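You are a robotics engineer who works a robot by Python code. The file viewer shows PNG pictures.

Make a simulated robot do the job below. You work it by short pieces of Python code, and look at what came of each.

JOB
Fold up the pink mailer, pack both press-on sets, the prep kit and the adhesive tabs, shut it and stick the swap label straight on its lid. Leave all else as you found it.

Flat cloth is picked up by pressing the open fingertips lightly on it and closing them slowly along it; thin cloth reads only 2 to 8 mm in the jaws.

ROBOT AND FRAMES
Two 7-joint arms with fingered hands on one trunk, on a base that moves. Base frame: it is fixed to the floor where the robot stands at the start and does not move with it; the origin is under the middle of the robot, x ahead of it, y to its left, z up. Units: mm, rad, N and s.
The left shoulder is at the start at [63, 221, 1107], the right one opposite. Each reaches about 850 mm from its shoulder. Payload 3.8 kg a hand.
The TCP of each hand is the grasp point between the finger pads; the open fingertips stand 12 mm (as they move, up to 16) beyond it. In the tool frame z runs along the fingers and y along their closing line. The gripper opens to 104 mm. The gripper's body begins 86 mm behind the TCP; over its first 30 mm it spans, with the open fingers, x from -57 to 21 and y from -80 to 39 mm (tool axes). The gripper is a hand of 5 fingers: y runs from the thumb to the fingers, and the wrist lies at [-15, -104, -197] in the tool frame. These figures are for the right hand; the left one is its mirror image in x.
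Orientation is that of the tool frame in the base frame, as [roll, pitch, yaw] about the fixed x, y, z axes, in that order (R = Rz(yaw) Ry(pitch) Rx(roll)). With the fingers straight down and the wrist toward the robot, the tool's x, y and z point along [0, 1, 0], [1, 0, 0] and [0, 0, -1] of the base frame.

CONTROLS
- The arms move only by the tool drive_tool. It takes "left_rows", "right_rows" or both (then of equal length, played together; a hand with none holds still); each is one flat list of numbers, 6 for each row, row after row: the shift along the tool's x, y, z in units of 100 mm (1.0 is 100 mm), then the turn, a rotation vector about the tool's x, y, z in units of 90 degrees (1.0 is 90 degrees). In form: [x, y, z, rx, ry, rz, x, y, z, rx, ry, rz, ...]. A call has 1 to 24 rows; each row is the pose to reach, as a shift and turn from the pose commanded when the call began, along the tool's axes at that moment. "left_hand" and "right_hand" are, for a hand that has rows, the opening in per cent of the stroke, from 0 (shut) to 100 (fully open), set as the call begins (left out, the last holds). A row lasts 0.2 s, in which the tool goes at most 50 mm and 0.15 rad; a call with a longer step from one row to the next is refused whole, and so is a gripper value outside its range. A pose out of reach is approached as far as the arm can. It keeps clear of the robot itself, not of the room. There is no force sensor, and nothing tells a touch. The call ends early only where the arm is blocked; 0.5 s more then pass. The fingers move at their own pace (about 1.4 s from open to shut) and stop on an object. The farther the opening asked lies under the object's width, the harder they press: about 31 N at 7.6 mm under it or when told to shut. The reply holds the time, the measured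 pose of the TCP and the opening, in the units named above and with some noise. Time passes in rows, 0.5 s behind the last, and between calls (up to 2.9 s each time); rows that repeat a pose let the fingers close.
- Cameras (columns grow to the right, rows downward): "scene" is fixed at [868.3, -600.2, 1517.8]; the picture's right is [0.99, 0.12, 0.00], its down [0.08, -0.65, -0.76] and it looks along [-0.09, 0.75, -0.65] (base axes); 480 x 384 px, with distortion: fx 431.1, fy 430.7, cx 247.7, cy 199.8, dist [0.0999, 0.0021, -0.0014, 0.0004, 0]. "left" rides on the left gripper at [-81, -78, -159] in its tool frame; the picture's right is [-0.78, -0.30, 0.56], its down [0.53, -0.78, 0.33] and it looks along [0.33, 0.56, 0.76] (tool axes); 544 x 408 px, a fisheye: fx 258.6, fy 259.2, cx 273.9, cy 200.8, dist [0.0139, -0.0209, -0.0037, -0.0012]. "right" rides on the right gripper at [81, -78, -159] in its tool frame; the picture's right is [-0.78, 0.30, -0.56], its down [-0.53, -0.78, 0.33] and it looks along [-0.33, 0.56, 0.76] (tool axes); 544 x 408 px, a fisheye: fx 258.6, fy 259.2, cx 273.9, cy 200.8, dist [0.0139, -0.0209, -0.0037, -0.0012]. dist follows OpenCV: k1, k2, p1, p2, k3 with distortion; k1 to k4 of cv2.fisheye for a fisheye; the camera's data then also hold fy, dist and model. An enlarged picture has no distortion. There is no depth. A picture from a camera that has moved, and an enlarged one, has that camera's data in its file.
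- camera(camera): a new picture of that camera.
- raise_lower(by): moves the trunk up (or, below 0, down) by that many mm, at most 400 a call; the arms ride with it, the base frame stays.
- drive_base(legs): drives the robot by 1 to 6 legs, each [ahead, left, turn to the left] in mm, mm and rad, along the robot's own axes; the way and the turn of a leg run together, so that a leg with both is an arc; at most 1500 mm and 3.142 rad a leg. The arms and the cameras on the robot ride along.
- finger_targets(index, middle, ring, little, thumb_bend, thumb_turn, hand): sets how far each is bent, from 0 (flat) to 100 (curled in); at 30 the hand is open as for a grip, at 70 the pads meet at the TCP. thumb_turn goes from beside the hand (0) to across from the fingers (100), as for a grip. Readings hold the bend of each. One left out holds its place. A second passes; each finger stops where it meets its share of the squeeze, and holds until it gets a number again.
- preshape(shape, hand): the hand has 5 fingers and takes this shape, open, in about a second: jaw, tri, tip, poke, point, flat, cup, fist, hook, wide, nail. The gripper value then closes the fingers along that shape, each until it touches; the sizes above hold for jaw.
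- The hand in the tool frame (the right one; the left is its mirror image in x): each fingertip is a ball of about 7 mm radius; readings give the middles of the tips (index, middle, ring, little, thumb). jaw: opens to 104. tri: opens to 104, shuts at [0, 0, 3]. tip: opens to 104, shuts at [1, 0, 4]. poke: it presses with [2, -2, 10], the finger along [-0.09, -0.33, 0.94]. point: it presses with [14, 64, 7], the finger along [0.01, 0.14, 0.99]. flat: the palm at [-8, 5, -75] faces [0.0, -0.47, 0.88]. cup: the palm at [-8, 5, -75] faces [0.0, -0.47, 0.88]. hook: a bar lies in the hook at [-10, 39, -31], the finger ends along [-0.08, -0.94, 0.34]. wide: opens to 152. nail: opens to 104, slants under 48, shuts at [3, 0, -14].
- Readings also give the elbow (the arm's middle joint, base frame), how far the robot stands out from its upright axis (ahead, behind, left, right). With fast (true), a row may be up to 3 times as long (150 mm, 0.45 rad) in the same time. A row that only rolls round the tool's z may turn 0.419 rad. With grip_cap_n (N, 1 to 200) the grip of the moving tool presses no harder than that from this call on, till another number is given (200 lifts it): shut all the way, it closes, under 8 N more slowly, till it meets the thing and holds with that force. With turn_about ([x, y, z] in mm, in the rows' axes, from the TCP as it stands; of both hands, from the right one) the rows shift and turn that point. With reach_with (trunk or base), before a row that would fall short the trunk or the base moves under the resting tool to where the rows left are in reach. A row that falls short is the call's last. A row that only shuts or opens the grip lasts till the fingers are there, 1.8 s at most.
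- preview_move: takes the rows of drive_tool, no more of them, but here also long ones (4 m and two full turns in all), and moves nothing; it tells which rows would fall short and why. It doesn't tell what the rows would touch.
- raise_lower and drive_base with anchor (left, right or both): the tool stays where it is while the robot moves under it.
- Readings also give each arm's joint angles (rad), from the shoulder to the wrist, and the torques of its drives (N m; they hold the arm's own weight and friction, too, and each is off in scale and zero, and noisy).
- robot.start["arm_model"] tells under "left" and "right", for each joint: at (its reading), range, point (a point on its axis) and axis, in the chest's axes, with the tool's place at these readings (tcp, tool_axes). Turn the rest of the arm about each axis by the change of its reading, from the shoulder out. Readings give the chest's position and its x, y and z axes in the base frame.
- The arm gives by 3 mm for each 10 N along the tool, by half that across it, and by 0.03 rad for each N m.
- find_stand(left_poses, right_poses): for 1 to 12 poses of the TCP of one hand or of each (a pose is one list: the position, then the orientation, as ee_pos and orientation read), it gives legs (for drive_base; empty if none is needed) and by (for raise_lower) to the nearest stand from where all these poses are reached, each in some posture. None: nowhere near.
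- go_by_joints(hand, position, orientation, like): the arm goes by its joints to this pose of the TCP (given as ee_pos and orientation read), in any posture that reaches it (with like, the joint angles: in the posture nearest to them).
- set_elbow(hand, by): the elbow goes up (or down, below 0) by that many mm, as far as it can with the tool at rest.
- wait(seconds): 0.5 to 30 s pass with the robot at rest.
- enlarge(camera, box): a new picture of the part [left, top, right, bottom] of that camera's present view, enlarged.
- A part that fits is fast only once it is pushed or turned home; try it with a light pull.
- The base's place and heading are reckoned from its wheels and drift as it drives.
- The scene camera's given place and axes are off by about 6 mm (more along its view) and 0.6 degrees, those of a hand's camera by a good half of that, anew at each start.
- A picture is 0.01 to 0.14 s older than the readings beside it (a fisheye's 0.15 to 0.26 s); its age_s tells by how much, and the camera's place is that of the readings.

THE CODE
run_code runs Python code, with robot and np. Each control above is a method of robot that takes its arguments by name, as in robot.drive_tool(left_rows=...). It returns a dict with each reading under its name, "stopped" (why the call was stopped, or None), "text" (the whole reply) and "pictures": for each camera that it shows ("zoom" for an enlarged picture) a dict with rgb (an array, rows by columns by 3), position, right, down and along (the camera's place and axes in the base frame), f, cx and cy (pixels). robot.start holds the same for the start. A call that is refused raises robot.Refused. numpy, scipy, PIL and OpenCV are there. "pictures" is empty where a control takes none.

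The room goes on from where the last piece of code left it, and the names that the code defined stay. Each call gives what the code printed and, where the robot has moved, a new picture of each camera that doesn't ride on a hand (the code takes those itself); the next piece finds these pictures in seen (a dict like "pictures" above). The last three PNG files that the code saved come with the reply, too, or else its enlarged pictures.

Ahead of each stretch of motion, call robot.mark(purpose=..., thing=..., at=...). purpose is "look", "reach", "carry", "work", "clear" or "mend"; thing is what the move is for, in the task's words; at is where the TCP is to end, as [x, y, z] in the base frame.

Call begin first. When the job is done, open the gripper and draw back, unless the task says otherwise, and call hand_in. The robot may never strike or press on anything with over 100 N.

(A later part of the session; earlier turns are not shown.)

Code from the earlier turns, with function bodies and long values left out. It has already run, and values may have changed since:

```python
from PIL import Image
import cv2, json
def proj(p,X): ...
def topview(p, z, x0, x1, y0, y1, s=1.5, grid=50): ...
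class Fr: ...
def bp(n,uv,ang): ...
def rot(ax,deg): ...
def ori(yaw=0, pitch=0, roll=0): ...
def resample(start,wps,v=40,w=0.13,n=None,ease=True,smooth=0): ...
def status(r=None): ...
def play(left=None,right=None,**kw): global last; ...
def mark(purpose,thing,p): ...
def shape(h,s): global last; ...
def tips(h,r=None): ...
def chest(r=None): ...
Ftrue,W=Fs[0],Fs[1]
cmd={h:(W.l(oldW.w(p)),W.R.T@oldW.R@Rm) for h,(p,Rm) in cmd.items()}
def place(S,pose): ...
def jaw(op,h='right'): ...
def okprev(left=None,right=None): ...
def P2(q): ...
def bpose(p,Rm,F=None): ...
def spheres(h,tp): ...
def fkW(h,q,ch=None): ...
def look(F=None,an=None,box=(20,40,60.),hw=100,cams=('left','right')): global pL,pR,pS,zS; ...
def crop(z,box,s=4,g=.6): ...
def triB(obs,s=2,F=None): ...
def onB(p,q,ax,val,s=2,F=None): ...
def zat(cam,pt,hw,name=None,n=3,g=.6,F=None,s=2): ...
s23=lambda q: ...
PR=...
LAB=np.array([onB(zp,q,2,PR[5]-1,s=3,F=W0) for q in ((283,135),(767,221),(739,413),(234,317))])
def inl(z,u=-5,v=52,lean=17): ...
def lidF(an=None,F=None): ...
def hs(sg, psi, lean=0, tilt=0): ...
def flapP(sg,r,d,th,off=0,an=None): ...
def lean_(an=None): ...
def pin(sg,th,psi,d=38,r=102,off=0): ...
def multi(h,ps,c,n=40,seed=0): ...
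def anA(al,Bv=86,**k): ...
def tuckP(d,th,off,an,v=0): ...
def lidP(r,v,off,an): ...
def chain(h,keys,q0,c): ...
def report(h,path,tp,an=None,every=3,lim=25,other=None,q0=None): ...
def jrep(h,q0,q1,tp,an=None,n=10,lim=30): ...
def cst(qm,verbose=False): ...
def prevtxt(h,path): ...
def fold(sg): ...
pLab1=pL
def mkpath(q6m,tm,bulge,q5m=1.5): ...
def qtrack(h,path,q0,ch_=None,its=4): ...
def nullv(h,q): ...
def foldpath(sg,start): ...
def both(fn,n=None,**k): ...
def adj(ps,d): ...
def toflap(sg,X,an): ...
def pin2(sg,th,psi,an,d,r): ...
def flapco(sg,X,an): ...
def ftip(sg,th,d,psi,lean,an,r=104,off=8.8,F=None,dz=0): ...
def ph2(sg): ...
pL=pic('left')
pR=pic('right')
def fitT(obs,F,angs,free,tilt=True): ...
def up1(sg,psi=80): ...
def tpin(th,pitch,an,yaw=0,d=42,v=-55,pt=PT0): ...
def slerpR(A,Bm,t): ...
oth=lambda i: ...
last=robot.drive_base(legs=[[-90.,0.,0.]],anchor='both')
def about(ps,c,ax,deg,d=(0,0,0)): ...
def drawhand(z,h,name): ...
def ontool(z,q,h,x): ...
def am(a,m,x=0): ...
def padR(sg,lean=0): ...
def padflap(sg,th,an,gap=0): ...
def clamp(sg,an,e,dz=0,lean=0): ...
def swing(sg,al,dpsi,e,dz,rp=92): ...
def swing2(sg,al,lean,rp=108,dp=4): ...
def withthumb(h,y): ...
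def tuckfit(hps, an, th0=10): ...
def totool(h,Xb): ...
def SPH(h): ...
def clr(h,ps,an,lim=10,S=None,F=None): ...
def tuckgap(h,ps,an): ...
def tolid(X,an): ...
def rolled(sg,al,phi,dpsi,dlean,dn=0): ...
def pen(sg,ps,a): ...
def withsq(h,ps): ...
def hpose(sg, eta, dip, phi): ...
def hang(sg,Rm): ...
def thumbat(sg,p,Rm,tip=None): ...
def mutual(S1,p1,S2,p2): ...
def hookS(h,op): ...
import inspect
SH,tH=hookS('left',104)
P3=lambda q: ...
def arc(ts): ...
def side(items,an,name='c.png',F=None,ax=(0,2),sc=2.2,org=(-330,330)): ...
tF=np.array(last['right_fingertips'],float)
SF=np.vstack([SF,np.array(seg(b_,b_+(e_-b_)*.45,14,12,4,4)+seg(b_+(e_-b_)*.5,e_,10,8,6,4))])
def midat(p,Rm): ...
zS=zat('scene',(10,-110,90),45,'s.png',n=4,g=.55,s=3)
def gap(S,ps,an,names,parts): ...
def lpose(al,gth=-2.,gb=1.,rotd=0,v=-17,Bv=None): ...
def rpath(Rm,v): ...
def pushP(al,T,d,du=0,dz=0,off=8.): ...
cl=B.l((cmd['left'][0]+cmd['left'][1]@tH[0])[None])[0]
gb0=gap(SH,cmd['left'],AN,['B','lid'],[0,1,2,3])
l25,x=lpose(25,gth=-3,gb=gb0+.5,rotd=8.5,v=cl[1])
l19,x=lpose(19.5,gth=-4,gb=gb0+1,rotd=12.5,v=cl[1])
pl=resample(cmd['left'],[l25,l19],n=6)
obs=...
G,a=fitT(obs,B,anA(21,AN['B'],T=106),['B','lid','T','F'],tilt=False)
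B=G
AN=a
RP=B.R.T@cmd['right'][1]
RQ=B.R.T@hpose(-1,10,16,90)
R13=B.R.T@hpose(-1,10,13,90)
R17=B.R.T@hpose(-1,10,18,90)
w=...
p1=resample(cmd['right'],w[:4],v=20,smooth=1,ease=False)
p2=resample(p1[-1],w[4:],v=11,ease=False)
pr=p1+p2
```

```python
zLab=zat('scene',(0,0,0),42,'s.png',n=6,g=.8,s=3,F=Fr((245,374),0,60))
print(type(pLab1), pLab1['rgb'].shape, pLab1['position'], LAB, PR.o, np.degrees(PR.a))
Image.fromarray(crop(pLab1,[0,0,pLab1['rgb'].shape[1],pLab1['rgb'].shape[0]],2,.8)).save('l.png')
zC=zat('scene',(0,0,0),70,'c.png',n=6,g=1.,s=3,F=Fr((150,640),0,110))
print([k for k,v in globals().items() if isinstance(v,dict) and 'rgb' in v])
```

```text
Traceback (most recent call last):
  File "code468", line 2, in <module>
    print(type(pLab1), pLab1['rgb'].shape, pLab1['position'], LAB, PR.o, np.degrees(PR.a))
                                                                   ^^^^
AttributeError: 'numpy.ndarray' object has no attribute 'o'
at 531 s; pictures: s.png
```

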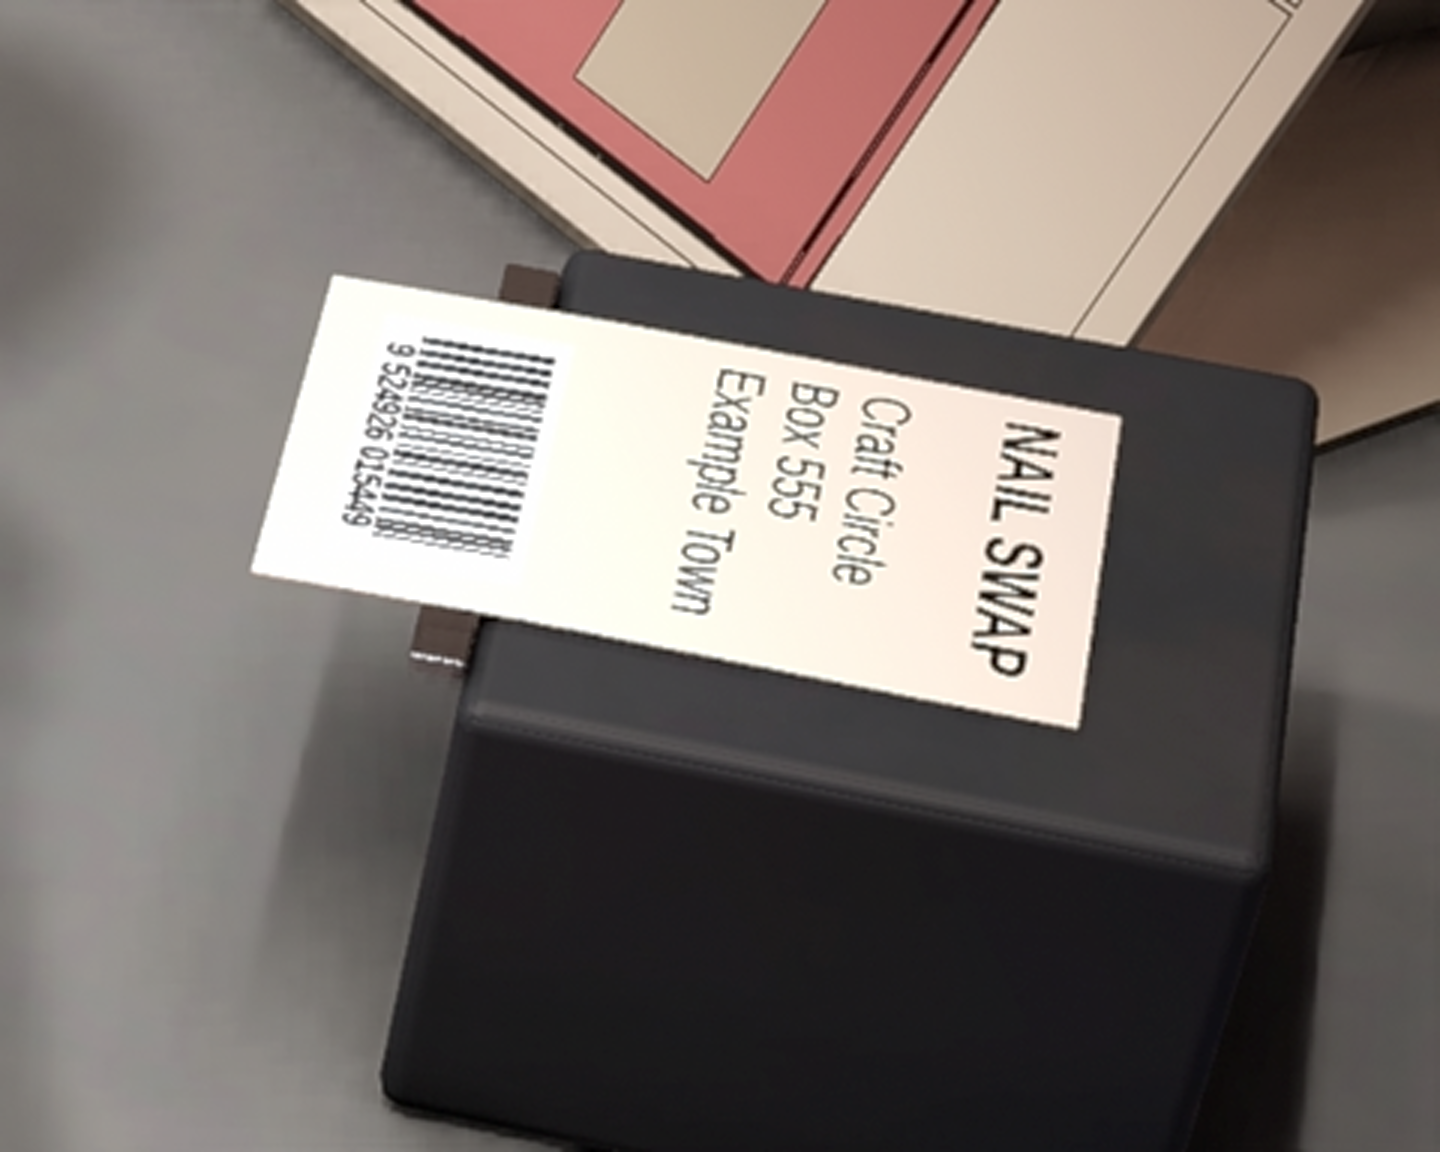

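```python
print(pLab1['rgb'].shape, pLab1['position'], LAB, PR.shape)
Image.fromarray(crop(pLab1,[0,0,pLab1['rgb'].shape[1],pLab1['rgb'].shape[0]],2,.8)).save('l.png')
zC=zat('scene',(0,0,0),78,None,n=6,F=Fr((160,640),0,110))
im=crop(zC,[0,0,480,384],3,1.)
Image.fromarray(im).rotate(33,resample=Image.BICUBIC).save('c.png')
zB=zat('scene',(0,0,60),70,'s.png',n=4,g=.9,s=3)
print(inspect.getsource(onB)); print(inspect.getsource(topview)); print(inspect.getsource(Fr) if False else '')
```

```text
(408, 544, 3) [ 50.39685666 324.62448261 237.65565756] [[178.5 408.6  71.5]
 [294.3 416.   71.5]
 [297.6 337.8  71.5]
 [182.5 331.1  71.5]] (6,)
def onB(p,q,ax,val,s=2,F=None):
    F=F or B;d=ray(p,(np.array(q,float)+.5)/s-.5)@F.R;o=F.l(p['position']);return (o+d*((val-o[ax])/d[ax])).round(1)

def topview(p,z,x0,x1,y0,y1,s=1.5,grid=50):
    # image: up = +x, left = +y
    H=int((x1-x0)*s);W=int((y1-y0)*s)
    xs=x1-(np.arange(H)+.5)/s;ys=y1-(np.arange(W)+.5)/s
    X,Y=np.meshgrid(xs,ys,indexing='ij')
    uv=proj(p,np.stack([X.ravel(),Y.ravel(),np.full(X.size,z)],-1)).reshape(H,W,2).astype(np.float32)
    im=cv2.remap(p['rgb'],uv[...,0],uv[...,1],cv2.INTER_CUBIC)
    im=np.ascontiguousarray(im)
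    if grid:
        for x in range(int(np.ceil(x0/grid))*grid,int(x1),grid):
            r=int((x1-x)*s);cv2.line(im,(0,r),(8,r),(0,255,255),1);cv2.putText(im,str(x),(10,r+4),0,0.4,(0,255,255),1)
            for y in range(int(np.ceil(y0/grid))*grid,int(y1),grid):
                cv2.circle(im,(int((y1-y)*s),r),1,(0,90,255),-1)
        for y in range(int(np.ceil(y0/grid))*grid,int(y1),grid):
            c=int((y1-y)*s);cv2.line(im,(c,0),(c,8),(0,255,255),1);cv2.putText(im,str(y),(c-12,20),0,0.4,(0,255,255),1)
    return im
at 531 s; pictures: l.png, c.png, s.png
```

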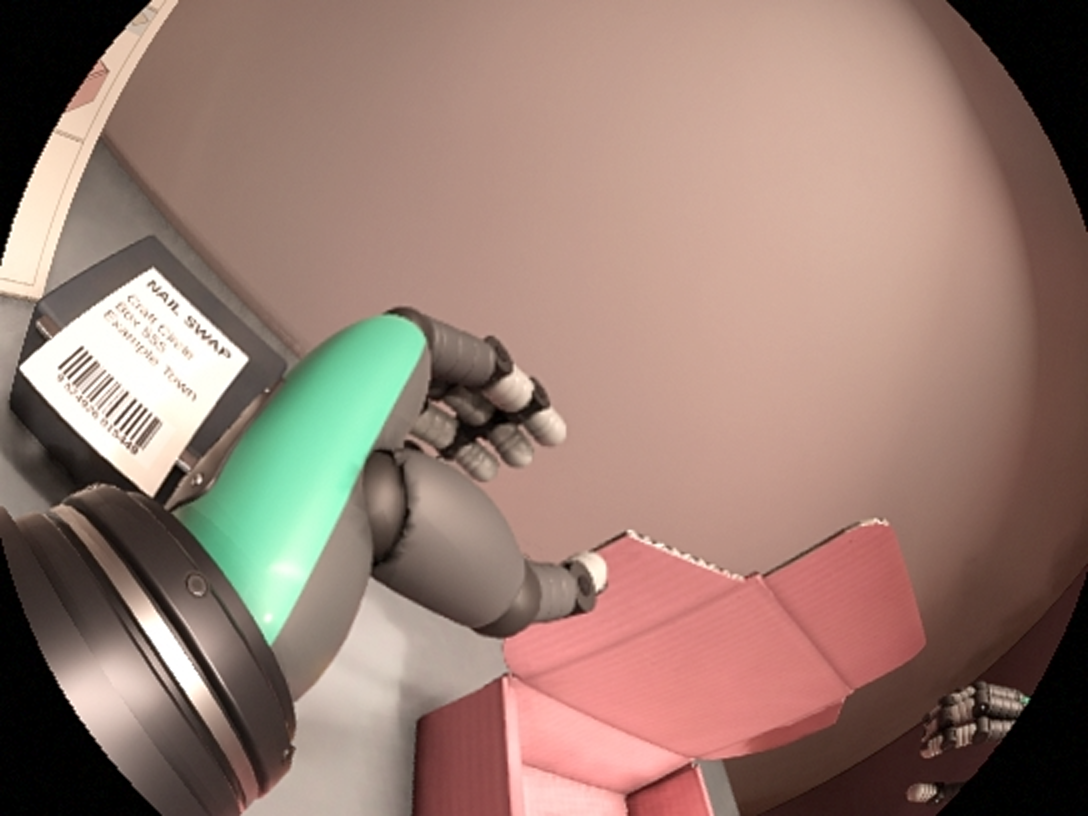

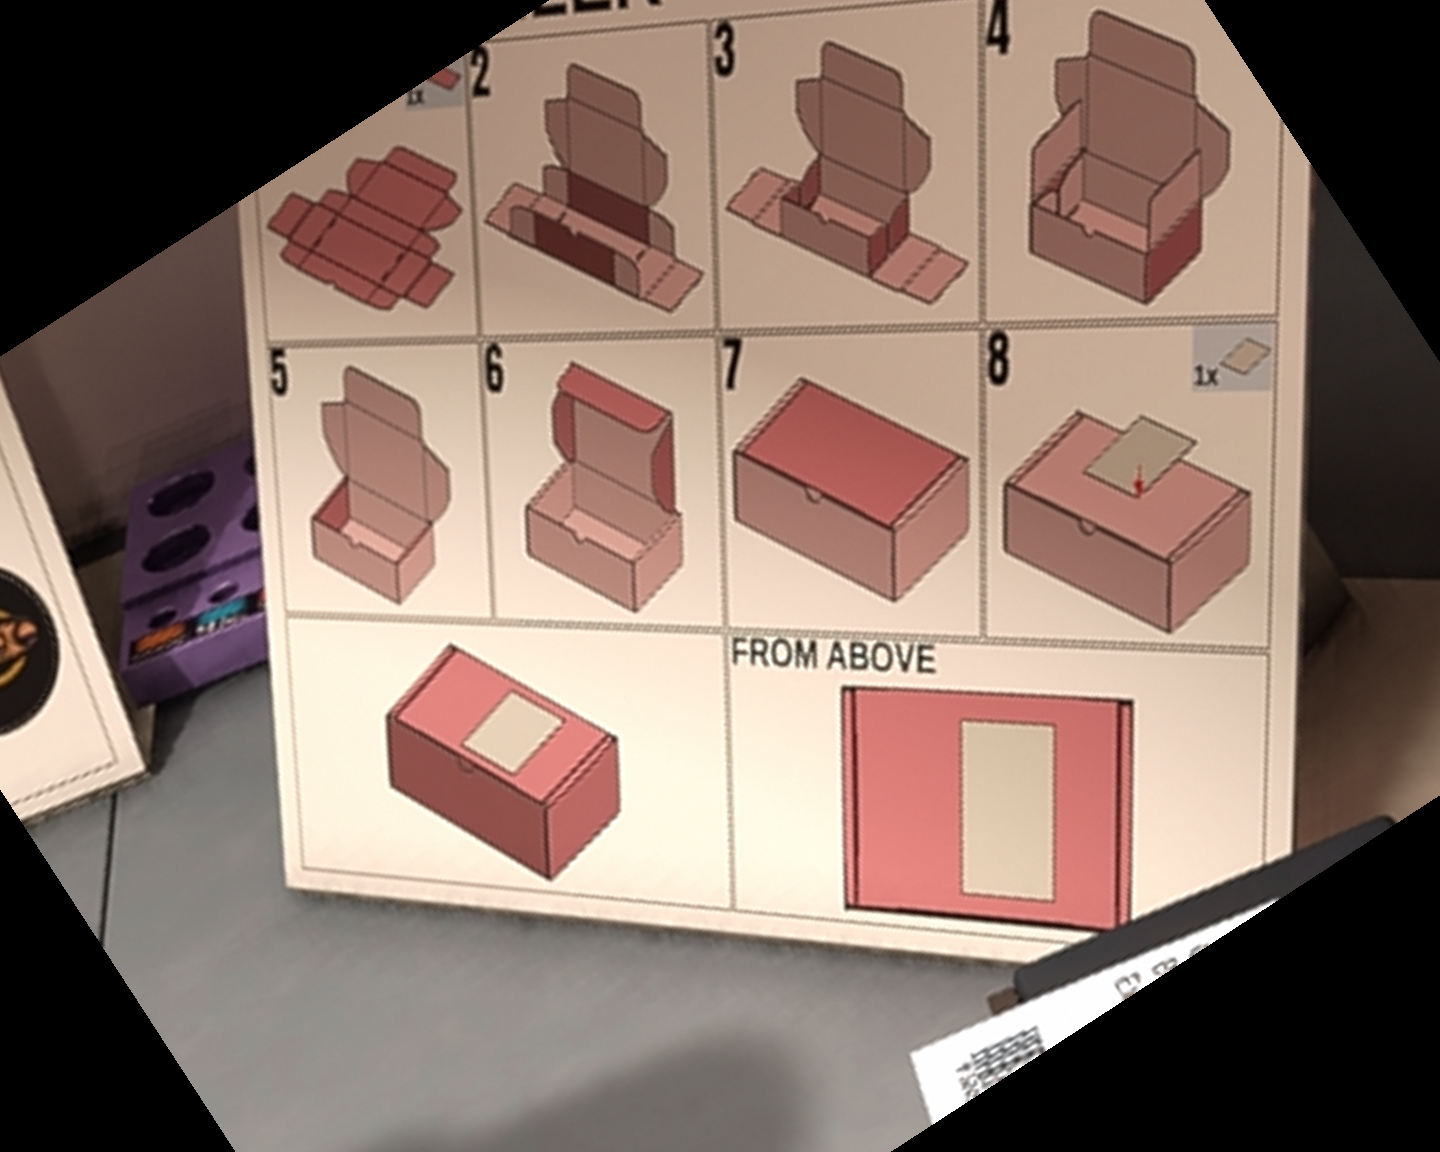

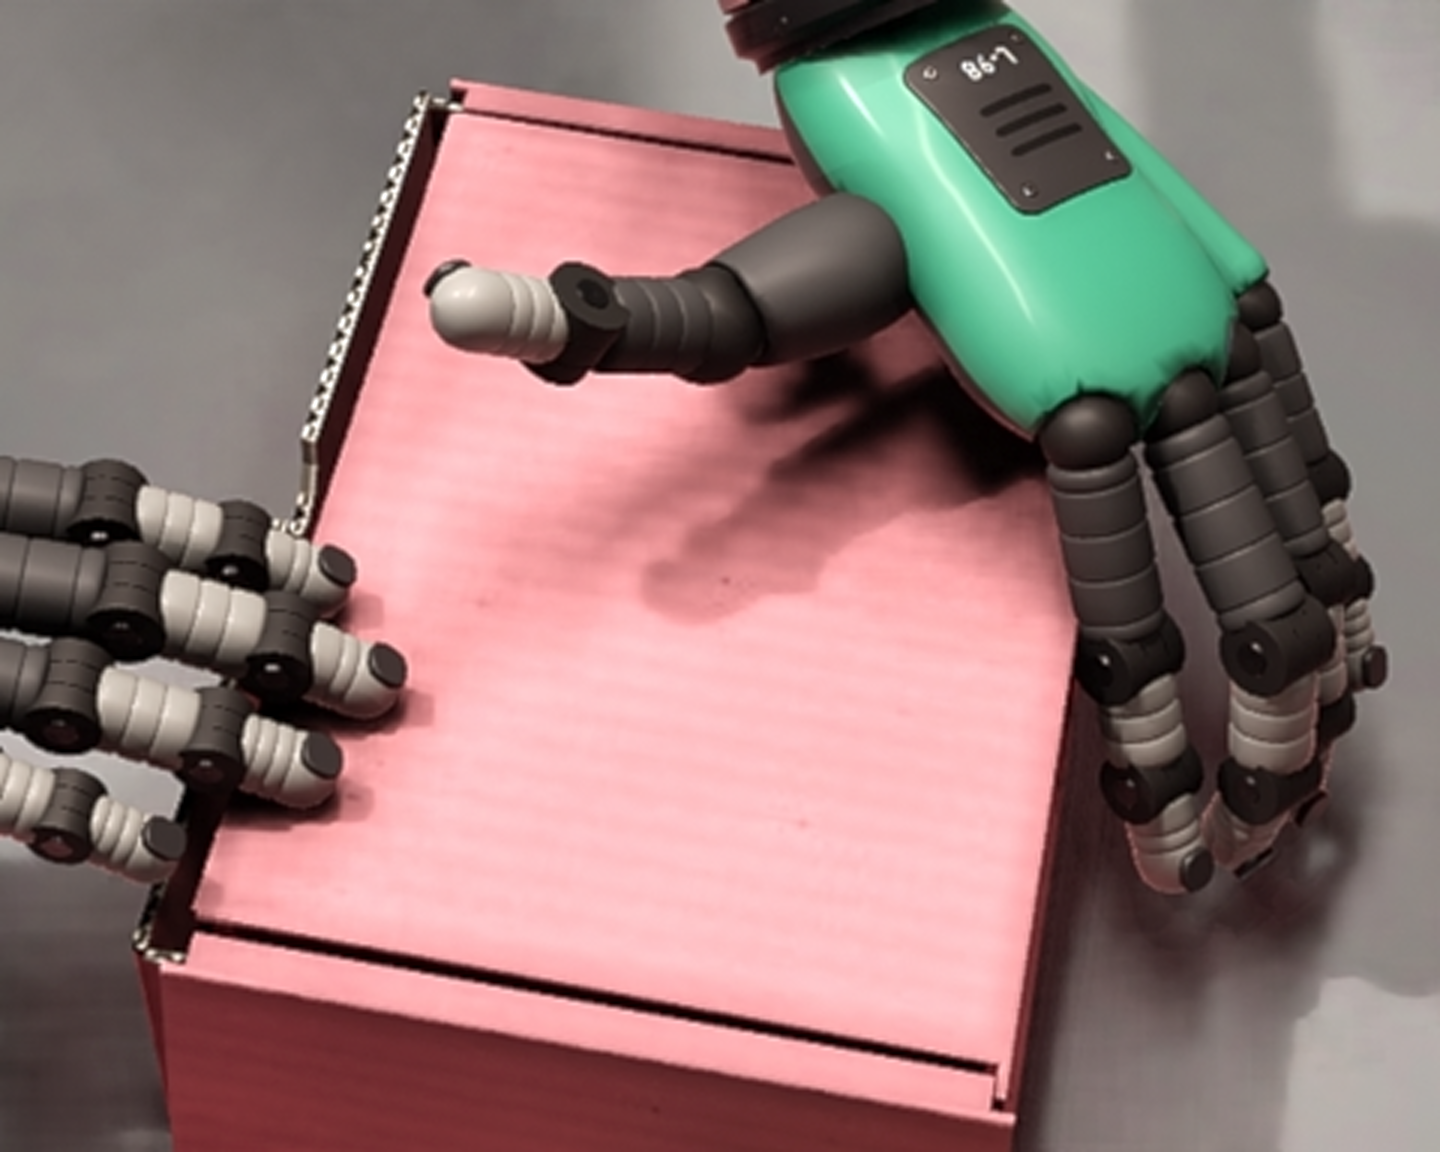

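```python
Hm=cv2.getPerspectiveTransform(np.float32([[843,687],[1133,701],[1131,929],[846,908]]),np.float32([[76,120],[76,-120],[-76,-120],[-76,120]]))
lc=cv2.perspectiveTransform(np.float32([[[960,720],[1055,725],[1054,901],[962,895]]]),Hm)[0];print(lc.round(1),lc.mean(0))
obs=[(zB,'lid',(292.3,-108,-1.8),P3((196,912))),(zB,'lid',(292.3,108,-1.8),P3((451,113))),(zB,'lid',(148.3,-108,-1.8),P3((1008,1064))),(zB,'oR',(75.5,-192.4,-1.8),P3((1015,1121))),(zB,'oR',(-75.5,-192.4,-1.8),P3((160,969))),(zB,'oL',(-75.5,192.4,-1.8),P3((454,78))),(zB,'F',(-147.5,-115.7,-1.8),P3((134,952))),(zB,'F',(-147.5,115.7,-1.8),P3((418,92))),
(pR,'F',(-147.5,115.7,-1.8),P2((345,97))),(pR,'F',(-74.5,115.7,-1.8),P2((287,213))),(pL,'oR',(75.5,-192.4,-1.8),P2((657,170)))]
G,a=fitT(obs,B,anA(0,AN['B'],T=88),['B','lid','F'],tilt=False);B=G;AN=a;print('alpha',180-AN['B']-AN['lid'])
# label from the zoomed scene view and the left camera
I0=Fr((0,0),0,0)
cs=[(332,274),(1123,414),(1080,730),(250,573)]
print([onB(zLab,q,2,71.5,3,I0).tolist() for q in cs])
print([triB([(zLab,np.array(q)*2/3),(pLab1,r)],2,I0) for q,r in zip(cs[:3],[(20,366),(153,267),(250,359)])])
print('bar',[onB(zLab,q,2,70.5,3,I0).tolist() for q in [(507,265),(411,652),(470,662)]], PR)
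ch=chest();print(ch[0])
for h in ('left','right'): print(fkW(h,last[h+'_joint angles'],ch)[1].round().tolist())
print(jaw(0,'left').round(1).tolist(),jaw(30,'left').round(1).tolist())
```

```text
[[ 57.7  21.4]
 [ 57.6 -57. ]
 [-60.8 -56.6]
 [-61.1  20.4]] [ -1.6399565 -17.984219 ]
pose [101.9  23.6] 9.1 tilt -0.0 dS [-0.7  1.9 -0.8] {'B': 92.2, 'lid': 87.6, 'F': 85.1} res [0.5 0.6 1.6 0.7 0.9 0.7 0.6 0.8 3.  0.5 0.8]
alpha 0.18845413487390772
[[177.5, 413.2, 71.5], [293.0, 420.7, 71.5], [296.7, 342.4, 71.5], [181.4, 335.5, 71.5]]
[(array([177.1, 404.4,  75.3]), array([2.1, 2.1])), (array([291.9, 411.4,  75. ]), array([2.4, 2.4])), (array([295.6, 334.5,  75.3]), array([1.9, 1.9]))]
bar [[201.5, 426.7, 70.5], [206.3, 327.0, 70.5], [214.5, 327.8, 70.5]] [268.61409415 373.61407015   2.9924247  110.21543337 118.51682863
  72.52192425]
[-470.67968796   44.76371414  446.01198332]
[[-433.0, 197.0, 444.0], [-435.0, 266.0, 444.0], [-355.0, 296.0, 421.0], [-165.0, 340.0, 355.0], [-81.0, 296.0, 301.0], [53.0, 158.0, 188.0], [85.0, 132.0, 152.0]]
[[-429.0, -107.0, 444.0], [-428.0, -176.0, 444.0], [-394.0, -248.0, 408.0], [-301.0, -401.0, 305.0], [-255.0, -322.0, 246.0], [-193.0, -124.0, 162.0], [-148.0, -110.0, 134.0]]
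[[-6.0, 7.0, 4.0], [11.0, 7.0, 4.0], [27.0, 8.0, 0.0], [42.0, 10.0, -12.0], [-0.0, -8.0, 3.0]] [[-6.1, 21.9, 4.0], [10.8, 22.4, 4.2], [26.9, 23.1, -0.4], [42.0, 25.0, -12.4], [0.2, -23.2, 3.3]]
at 531 s; pictures: none, as the robot has not moved
```

```python
LAB=np.array([[177.5,409,72.5],[293,416.5,72.5],[296.5,338.5,72.5],[181.4,331.5,72.5]])
le=(LAB[0]+LAB[3])/2;lyaw=3.4;ldir=rot('z',lyaw)@[1,0,0.]
def prdist(X):
    Q=(X-[PR[0],PR[1],0])@rot('z',PR[2]);d=np.maximum(np.abs(Q-[0,0,PR[5]/2-1])-[PR[3]/2,PR[4]/2,PR[5]/2+1],0);a=np.linalg.norm(d,axis=1)
    Q=(X-LAB.mean(0))@rot('z',lyaw);d=np.maximum(np.abs(Q)-[58.5,39,0],0);return a,np.linalg.norm(d,axis=1)
def arm(h,q):
    pts=fkW(h,q,ch)[1];return pts[3],pts[5],pts[6]
PIT=62
RG=ori(lyaw,PIT,0);hov=(le-ldir*48+[0,-2,22],RG)
c0=cmd['left'];qL=np.array(last['left_joint angles']);qR=np.array(last['right_joint angles'])
w=[adj(c0,B.R@np.array([10,2,18.])),(c0[0]+B.R@np.array([12,25,75.]),slerpR(c0[1],RG,.1)),(np.array([155,170,135.]),slerpR(c0[1],RG,.45)),(np.array([135,310,125.]),slerpR(c0[1],RG,.85)),hov]
pl=resample(c0,w,v=42,w=.135,smooth=1)
QL=qtrack('left',pl,qL)
for p,q in zip(pl,QL):
    X=place(SH,p);a,b=prdist(X);print(p[0].round(),q.round(2),[x.round().tolist() for x in arm('left',q)[:2]],clr('left',p,AN,20,SH),round((a-SH[:,3]).min()),round((b-SH[:,3]).min()))
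print(okprev(pl))
RW=B.R.T@hpose(-1,50,17,88);RP=B.R.T@cmd['right'][1]
t0=B.l((cmd['right'][0]+cmd['right'][1]@tF[1])[None])[0]
w=[midat(t0+[0,0,12],RP),midat(t0+[0,-15,32],slerpR(RP,RW,.12)),midat([-45,-145,118],RW)]
pr=resample(cmd['right'],w[:1],n=2,ease=False);pr+=resample(pr[-1],w[1:],v=30,w=.12,smooth=1)
ext=resample(pr[-1],[midat([45,-17,110],RW),midat([45,-17,80],RW),midat([-45,-17,80],RW)])
Q=qtrack('right',pr+ext,qR);print(len(pl),len(pr),Q[:,4].max().round(2),Q[len(pr)-1].round(2),Q[:,3].min().round(2),Q[-1].round(2),okprev(right=pr+ext))
```

```text
[158.  53.  45.] [ 1.4   0.36 -1.97  1.14  1.13 -0.22  0.82] [[-162.0, 349.0, 372.0], [58.0, 165.0, 211.0]] B/ind:13 lid/ind:14 195 197
[160.  67.  75.] [ 1.38  0.48 -1.84  1.29  0.8  -0.32  1.04] [[-174.0, 379.0, 371.0], [45.0, 175.0, 234.0]]  192 202
[159.  91. 100.] [ 1.3   0.6  -1.69  1.44  0.52 -0.42  1.18] [[-194.0, 411.0, 360.0], [25.0, 192.0, 249.0]]  183 196
[157. 122. 116.] [ 1.18  0.71 -1.55  1.57  0.23 -0.5   1.31] [[-219.0, 438.0, 343.0], [2.0, 212.0, 249.0]]  170 180
[155. 156. 127.] [ 1.05  0.8  -1.42  1.66 -0.03 -0.54  1.44] [[-245.0, 458.0, 327.0], [-20.0, 233.0, 243.0]]  148 164
[151. 192. 132.] [ 0.91  0.87 -1.31  1.72 -0.29 -0.57  1.58] [[-273.0, 473.0, 313.0], [-40.0, 257.0, 228.0]]  129 141
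[146. 231. 131.] [ 0.76  0.92 -1.2   1.74 -0.57 -0.6   1.76] [[-300.0, 484.0, 301.0], [-58.0, 282.0, 206.0]]  108 118
[141. 271. 128.] [ 0.63  0.96 -1.11  1.73 -0.86 -0.64  1.97] [[-323.0, 491.0, 292.0], [-73.0, 307.0, 181.0]]  98 98
[136. 310. 121.] [ 0.53  0.96 -1.06  1.67 -1.11 -0.72  2.17] [[-339.0, 493.0, 285.0], [-85.0, 331.0, 151.0]]  95 87
[133. 342. 107.] [ 0.48  0.94 -1.05  1.57 -1.3  -0.81  2.35] [[-344.0, 489.0, 276.0], [-90.0, 351.0, 119.0]]  89 77
[132. 365.  94.] [ 0.47  0.92 -1.06  1.47 -1.4  -0.87  2.46] [[-345.0, 485.0, 270.0], [-92.0, 367.0, 95.0]]  81 66
True
11 9 2.82 [ 1.01  1.22 -1.53  1.55  2.78 -0.55 -1.72] 1.33 [ 0.97  1.03 -1.6   1.68  2.66 -0.21 -1.61] True
at 531 s; pictures: scene
```

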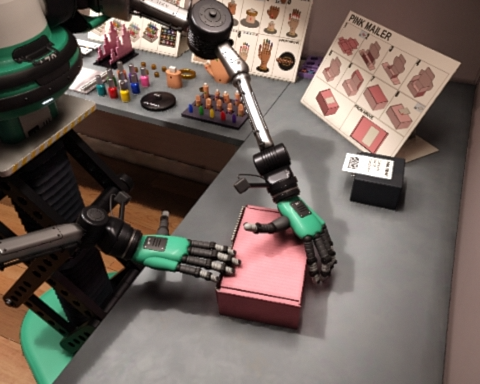

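```python
SJ=spheres('left',jaw(2,'left'))
gp=(le+ldir*10,RG);pla=bpose([-48,-17,101],ori(0,PIT,0))
ex=resample(hov,[gp,adj(gp,[-15,0,75]),(B.w(np.array([-48,120,150.])),pla[1]),adj(pla,[0,0,45]),pla,adj(pla,B.R@np.array([-60,0,15.]))])
Q=qtrack('left',ex,QL[-1])
for p,q in zip(ex,Q): print(p[0].round(),q.round(2),[x.round().tolist() for x in arm('left',q)[:2]],clr('left',p,AN,10,SJ))
print(okprev(pl+ex), 'grasp table clearance',clr('left',gp,AN,60,spheres('left',jaw(30,'left'))))
for eta,dip,phi in [(50,17,88),(60,15,88),(70,15,88),(70,15,80),(80,15,88),(60,12,80)]:
    RW=B.R.T@hpose(-1,eta,dip,phi)
    w=[midat(t0+[0,0,12],RP),midat(t0+[0,-15,32],slerpR(RP,RW,.12)),midat([-25,-145,118],RW)]
    p_=resample(cmd['right'],w[:1],n=2,ease=False);p_+=resample(p_[-1],w[1:],v=35,w=.13,smooth=1)
    ext=resample(p_[-1],[midat([42,-17,110],RW),midat([42,-17,80],RW),midat([-45,-17,80],RW)])
    Q=qtrack('right',p_+ext,qR);print((eta,dip,phi),len(p_),Q[:,4].max().round(2),Q[len(p_)-1].round(2),Q[:,3].min().round(2),Q[-1].round(2),okprev(right=p_+ext),round(mutual(SF,midat([42,-17,84],RW),SJ,pla)),round(mutual(SF,midat([42,-17,84],RW),SJ,adj(pla,B.R@np.array([-60,0,15.])))),clr('right',midat([42,-17,84],RW),AN,8,SF))
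```

```text
[150. 367.  87.] [ 0.51  0.86 -1.07  1.37 -1.44 -0.84  2.51] [[-332.0, 473.0, 263.0], [-74.0, 369.0, 88.0]] 
[184. 370.  75.] [ 0.6   0.75 -1.09  1.16 -1.52 -0.8   2.61] [[-306.0, 449.0, 254.0], [-40.0, 372.0, 75.0]] 
[183. 371. 102.] [ 0.59  0.81 -1.05  1.28 -1.45 -0.77  2.52] [[-313.0, 463.0, 263.0], [-40.0, 373.0, 103.0]] 
[176. 371. 138.] [ 0.56  0.9  -1.    1.44 -1.33 -0.74  2.4 ] [[-325.0, 482.0, 277.0], [-47.0, 373.0, 138.0]] 
[161. 348. 148.] [ 0.52  0.92 -0.99  1.56 -1.25 -0.79  2.27] [[-333.0, 485.0, 276.0], [-63.0, 348.0, 148.0]] 
[143. 317. 148.] [ 0.48  0.9  -0.99  1.66 -1.2  -0.87  2.15] [[-338.0, 481.0, 268.0], [-81.0, 313.0, 148.0]] 
[124. 285. 148.] [ 0.45  0.86 -1.    1.73 -1.17 -0.94  2.05] [[-341.0, 474.0, 259.0], [-99.0, 279.0, 149.0]] 
[106. 254. 149.] [ 0.43  0.82 -1.02  1.8  -1.16 -1.02  1.96] [[-343.0, 464.0, 247.0], [-118.0, 245.0, 149.0]] 
[ 87. 223. 149.] [ 0.4   0.76 -1.05  1.84 -1.17 -1.09  1.88] [[-344.0, 451.0, 235.0], [-136.0, 211.0, 149.0]] 
[ 69. 192. 149.] [ 0.38  0.69 -1.07  1.87 -1.19 -1.16  1.8 ] [[-345.0, 435.0, 221.0], [-154.0, 176.0, 150.0]] 
[ 51. 160. 150.] [ 0.36  0.62 -1.11  1.89 -1.22 -1.23  1.74] [[-346.0, 416.0, 208.0], [-172.0, 142.0, 150.0]] 
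[ 36. 128. 150.] [ 0.36  0.53 -1.14  1.87 -1.26 -1.28  1.68] [[-345.0, 393.0, 195.0], [-186.0, 108.0, 150.0]] 
[ 42.  92. 149.] [ 0.38  0.42 -1.17  1.79 -1.27 -1.29  1.65] [[-334.0, 361.0, 185.0], [-181.0, 72.0, 149.0]] 
[ 48.  57. 148.] [ 0.41  0.3  -1.19  1.69 -1.29 -1.31  1.63] [[-323.0, 328.0, 180.0], [-175.0, 36.0, 148.0]] 
[ 54.  21. 147.] [ 0.44  0.18 -1.21  1.58 -1.31 -1.32  1.63] [[-313.0, 294.0, 178.0], [-169.0, 0.0, 147.0]] 
[ 57.  -1. 132.] [ 0.46  0.1  -1.23  1.46 -1.33 -1.32  1.67] [[-309.0, 271.0, 179.0], [-166.0, -22.0, 132.0]] 
[ 52.  -2. 102.] [ 0.44  0.08 -1.25  1.36 -1.37 -1.34  1.76] [[-313.0, 265.0, 177.0], [-171.0, -22.0, 103.0]] lid/thu:3 T/thu:3 F/thu:4
[ 17.  -7. 111.] [ 0.39  0.11 -1.28  1.47 -1.39 -1.39  1.7 ] [[-329.0, 272.0, 170.0], [-206.0, -28.0, 112.0]] 
[ -2. -10. 116.] [ 0.36  0.12 -1.3   1.52 -1.41 -1.42  1.67] [[-337.0, 274.0, 167.0], [-225.0, -31.0, 116.0]] 
True grasp table clearance table/wri:39 table/thu:42 table/cam:54
(50, 17, 88) 9 2.86 [ 1.11  1.16 -1.64  1.48  2.83 -0.56 -1.74] 1.34 [ 1.02  1.02 -1.66  1.68  2.76 -0.2  -1.7 ] True 21 28 lid/rin:-0 lid/mid:2 lid/lit:4 lid/ind:8
(60, 15, 88) 10 2.8 [ 1.01  1.03 -1.45  1.21  2.73 -0.87 -1.78] 1.06 [ 0.93  0.95 -1.5   1.47  2.66 -0.51 -1.72] True 31 62 lid/rin:-0 lid/lit:2 lid/mid:2 oR/thu:5 B/lit:6 sR/thu:7 F/thu:7 lid/ind:7
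(70, 15, 88) 12 2.81 [ 1.12  0.86 -1.54  0.9   2.75 -1.15 -1.88] 0.67 [ 1.04  0.84 -1.58  1.25  2.71 -0.77 -1.82] True 39 93 lid/rin:-0 lid/lit:2 lid/mid:2 B/lit:3 B/rin:7 lid/ind:7
(70, 15, 80) 11 2.95 [ 1.23  0.85 -1.78  0.89  2.92 -1.16 -1.81] 0.67 [ 1.17  0.83 -1.8   1.25  2.9  -0.78 -1.79] True 39 87 lid/lit:-4 lid/rin:-3 B/lit:-2 lid/mid:2 B/rin:6 sR/lit:7 oR/lit:7 iR/lit:8
PREVIEW: right hand would fall short: row 16, 17, 18 (row 16: the arm is stretched; short by 36.0 mm and 0.0 rad; another posture of the arm reaches the last pose; with reach_with the robot looks for a place from which the rows are in reach)
(80, 15, 88) 13 2.84 [ 1.17  0.46 -1.62  0.19  2.76 -1.59 -2.05] 0.09 [ 1.12  0.68 -1.65  0.97  2.74 -1.04 -1.91] False 44 105 lid/rin:-0 lid/mid:2 B/rin:5 lid/lit:5 B/lit:6 lid/ind:7
(60, 12, 80) 10 2.8 [ 0.9   0.99 -1.31  1.16  2.7  -0.95 -1.67] 1.01 [ 0.81  0.92 -1.35  1.43  2.64 -0.59 -1.63] True 31 55 lid/lit:-6 lid/rin:-4 sR/lit:2 lid/mid:2 oR/lit:2 B/lit:3 iR/lit:3 sR/thu:3 oR/thu:4 dR/lit:4 sR/rin:5 F/thu:5 dR/rin:5 sR/pal:6 iR/rin:6 oR/pal:6 eFR/thu:7
at 531 s; pictures: scene
```

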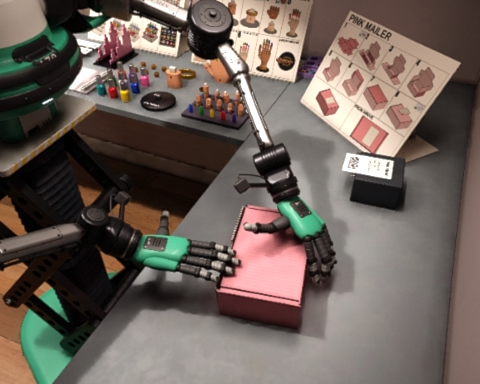

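```python
RW=B.R.T@hpose(-1,54,17,90)
w=[midat(t0+[0,0,12],RP),midat(t0+[0,-15,32],slerpR(RP,RW,.12)),midat([-30,-150,118],RW)]
pr=resample(cmd['right'],w[:1],n=2,ease=False);pr+=resample(pr[-1],w[1:],n=9,v=35,w=.13,smooth=1)
print([clr('right',p,AN,8,SF) for p in pr],min(round(mutual(SF,a,SH,b)) for a,b in zip(pr,pl)))
mark('reach','swap label',hov[0])
if okprev(pl,pr):
    ok=play(pl,pr);status()
    if ok: shape('left','tri')
look(an=AN,box=(0,0,60.),hw=90)
```

```text
['lid/rin:1 lid/mid:2 T/rin:4 T/mid:6 F/rin:6 lid/ind:7 F/lit:8', 'lid/rin:7', '', '', '', '', '', '', '', '', ''] 50
left pos [132.2 364.2  94.7] err [ 0.7 -1.2  0.2] roterr [-0.  -0.1 -0.3] open 163.7 q [ 0.47  0.92 -1.06  1.47 -1.41 -0.87  2.47]
right pos [  47.  -203.6   59.4] err [0.4 1.2 1.4] roterr [0.2 0.2 0.4] open 164.5 q [ 0.8   1.1  -1.19  1.38  2.52 -0.74 -1.63]
t 533.6 stopped None
[31.0, 30.0, 93.0, 92.0, 30.0, 92.0] [[-9.3, 58.9, 3.4], [8.9, 60.2, 4.7], [25.4, -6.5, -52.6], [39.4, -9.1, -56.2], [-7.4, -60.7, 1.3]] None
at 534 s; pictures: scene, s.png, l.png, r.png
```

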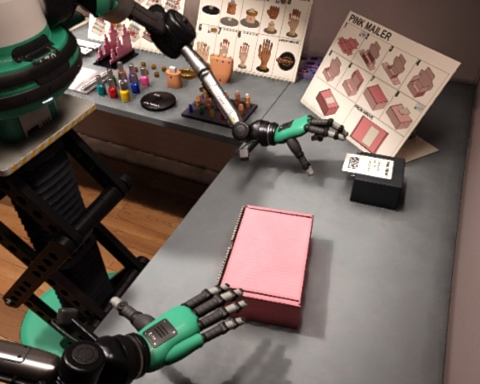

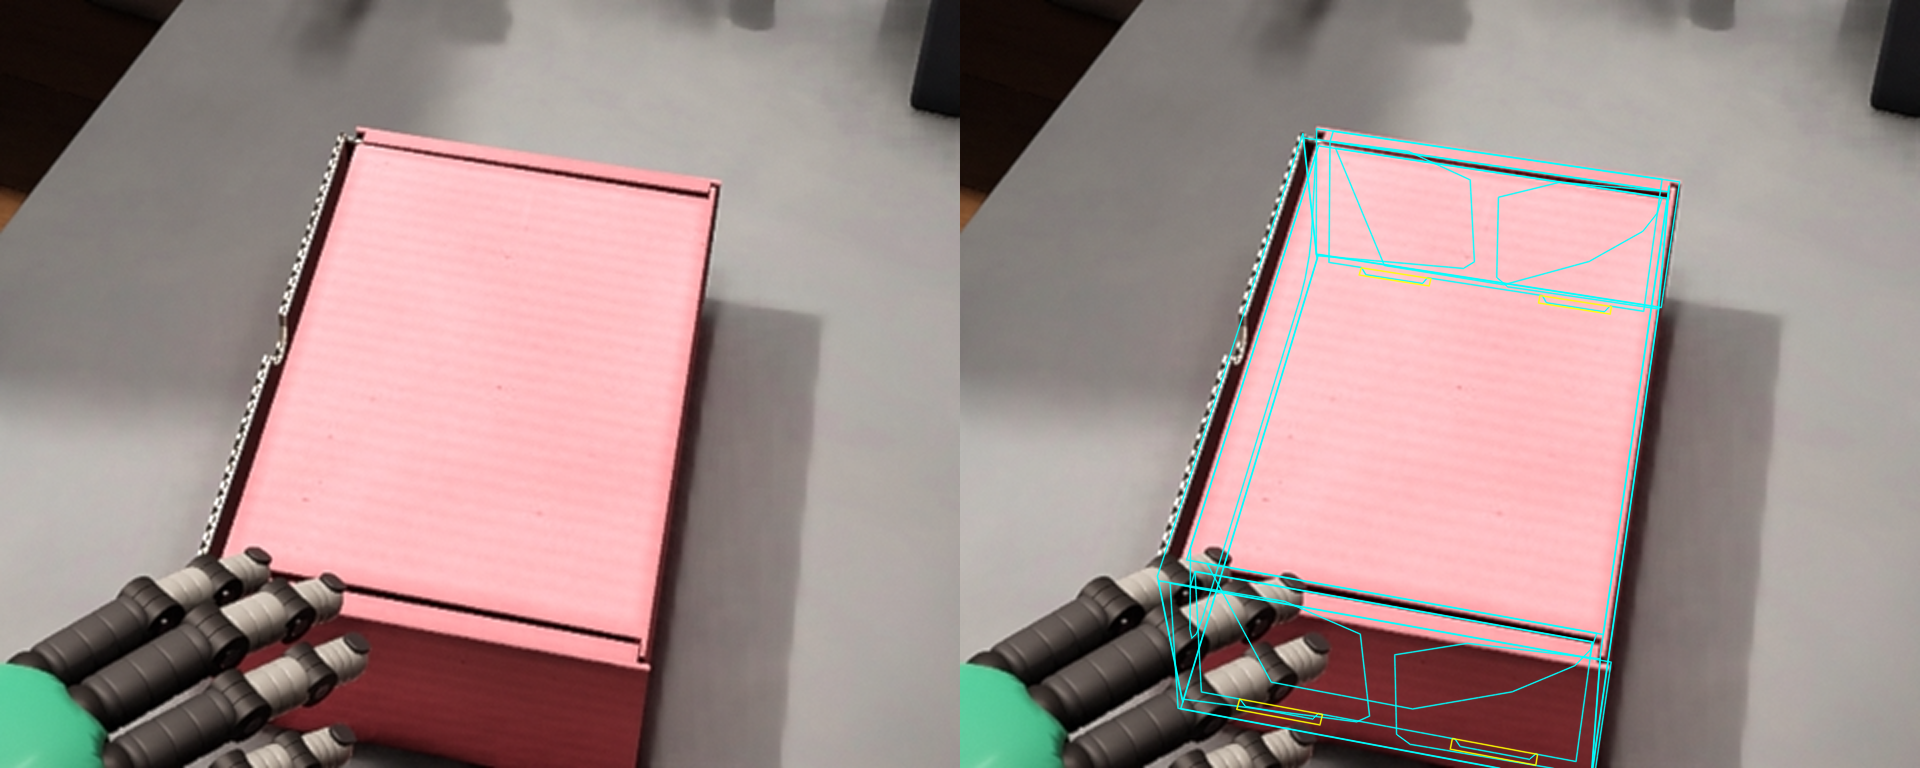

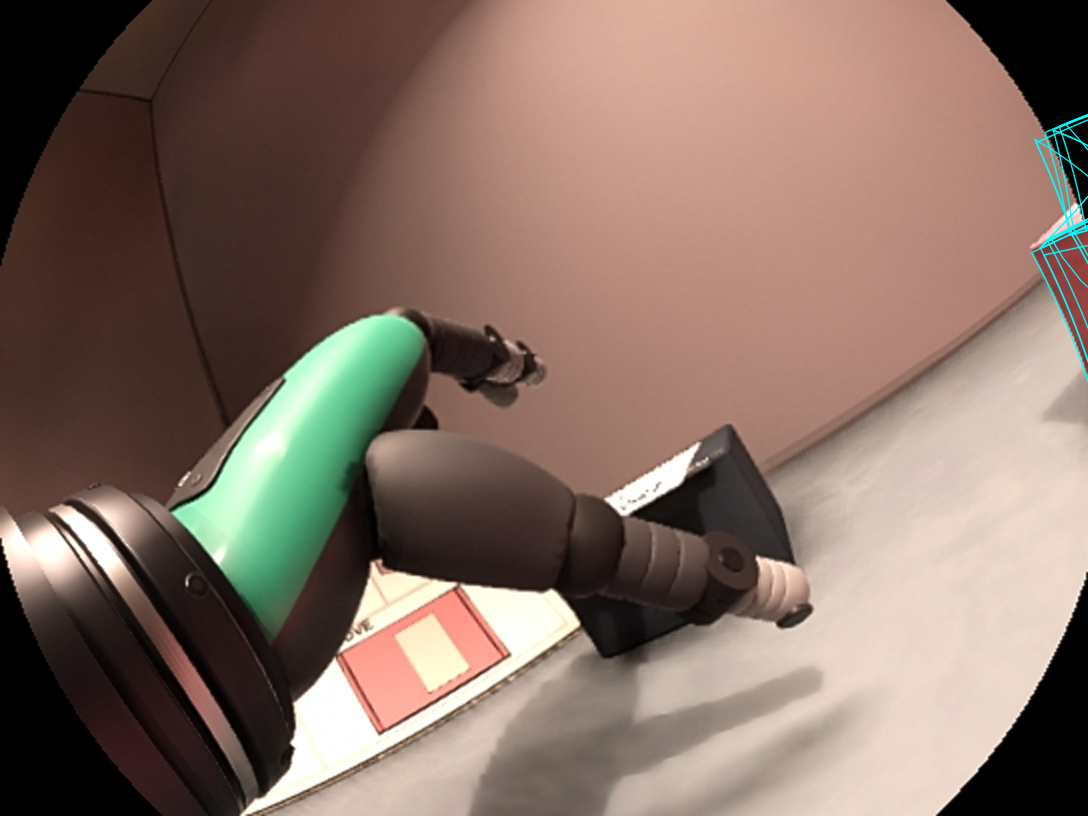

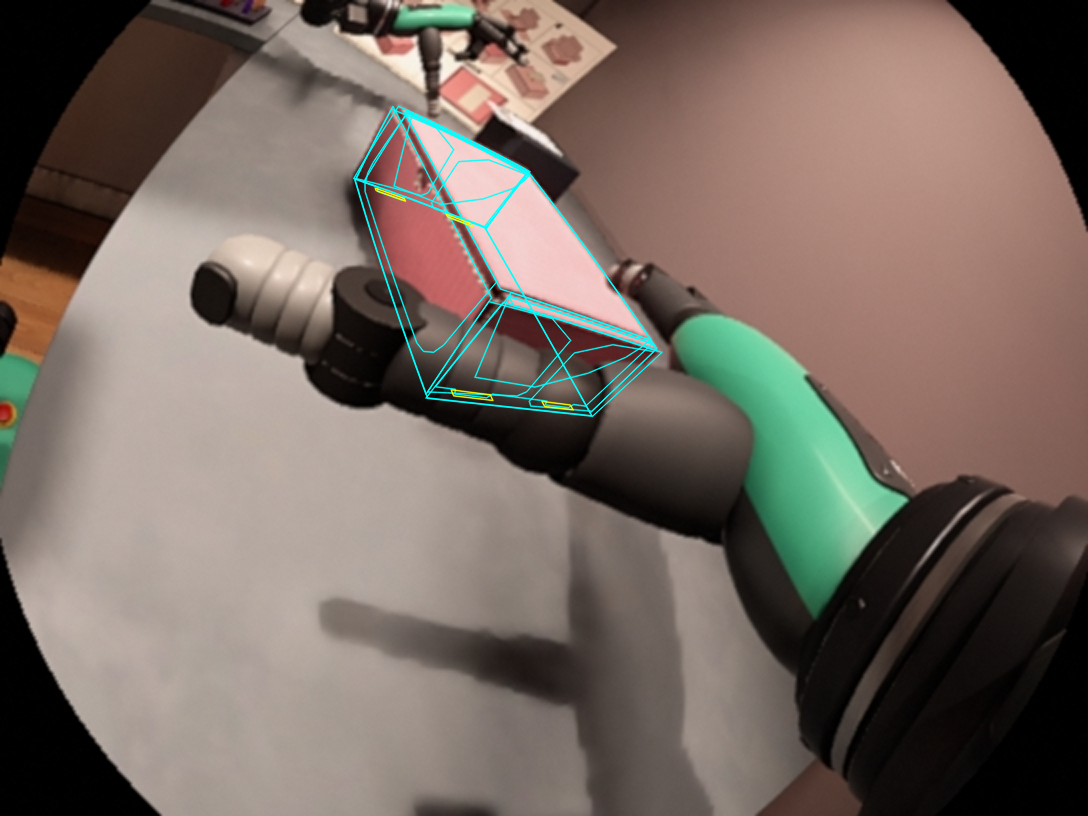

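```python
last=robot.preview_move(left_rows=[0.]*6) and last
t=robot.preview_move(left_rows=[0.]*6)['text'];print(t)
import re,ast
TL=np.array(ast.literal_eval(re.search(r'\[\[.*\]\]',t).group(0)));TLw=W.l(TL);print(TLw.round(1),tips('left').round(1))
zLab=zat('scene',(185,372,80),62,None,n=5,F=I0)
im=crop(zLab,[0,0,480,384],3,.8).copy()
for X in TLw[[0,1,4]]:
    q=proj(zLab,X[None])[0]*3+1;cv2.circle(im,(int(q[0]),int(q[1])),int(7.5*zLab['f']*3/np.linalg.norm(X-zLab['position'])),(0,255,255),1)
for X in LAB:
    q=proj(zLab,X[None])[0]*3+1;cv2.circle(im,(int(q[0]),int(q[1])),4,(255,0,0),1)
Image.fromarray(im).save('s.png')
zL=zat('left',(200,365,60),55,None,n=4,F=I0)
im=crop(zL,[0,0,544,544],2,.8).copy()
for X in LAB:
    q=proj(zL,X[None])[0]*2+.5;cv2.circle(im,(int(q[0]),int(q[1])),4,(255,0,0),1)
Image.fromarray(im).save('l.png')
```

```text
every row is in reach
left fingertips at the last pose, as now bent (base frame): [[975.0, 312.0, 948.0], [979.0, 329.0, 948.0], [901.0, 359.0, 916.0], [900.0, 373.0, 915.0], [918.0, 323.0, 843.0]]
[[162.1 358.6 145.6]
 [162.1 376.  145.6]
 [ 79.4 387.8 113.6]
 [ 75.3 401.2 112.6]
 [104.  356.5  40.6]] [[163.5 356.6 145. ]
 [164.2 374.9 145.6]
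 [ 81.5 386.7 113.5]
 [ 76.3 400.4 112.9]
 [105.5 355.2  40.4]]
at 534 s; pictures: scene, s.png, l.png
```

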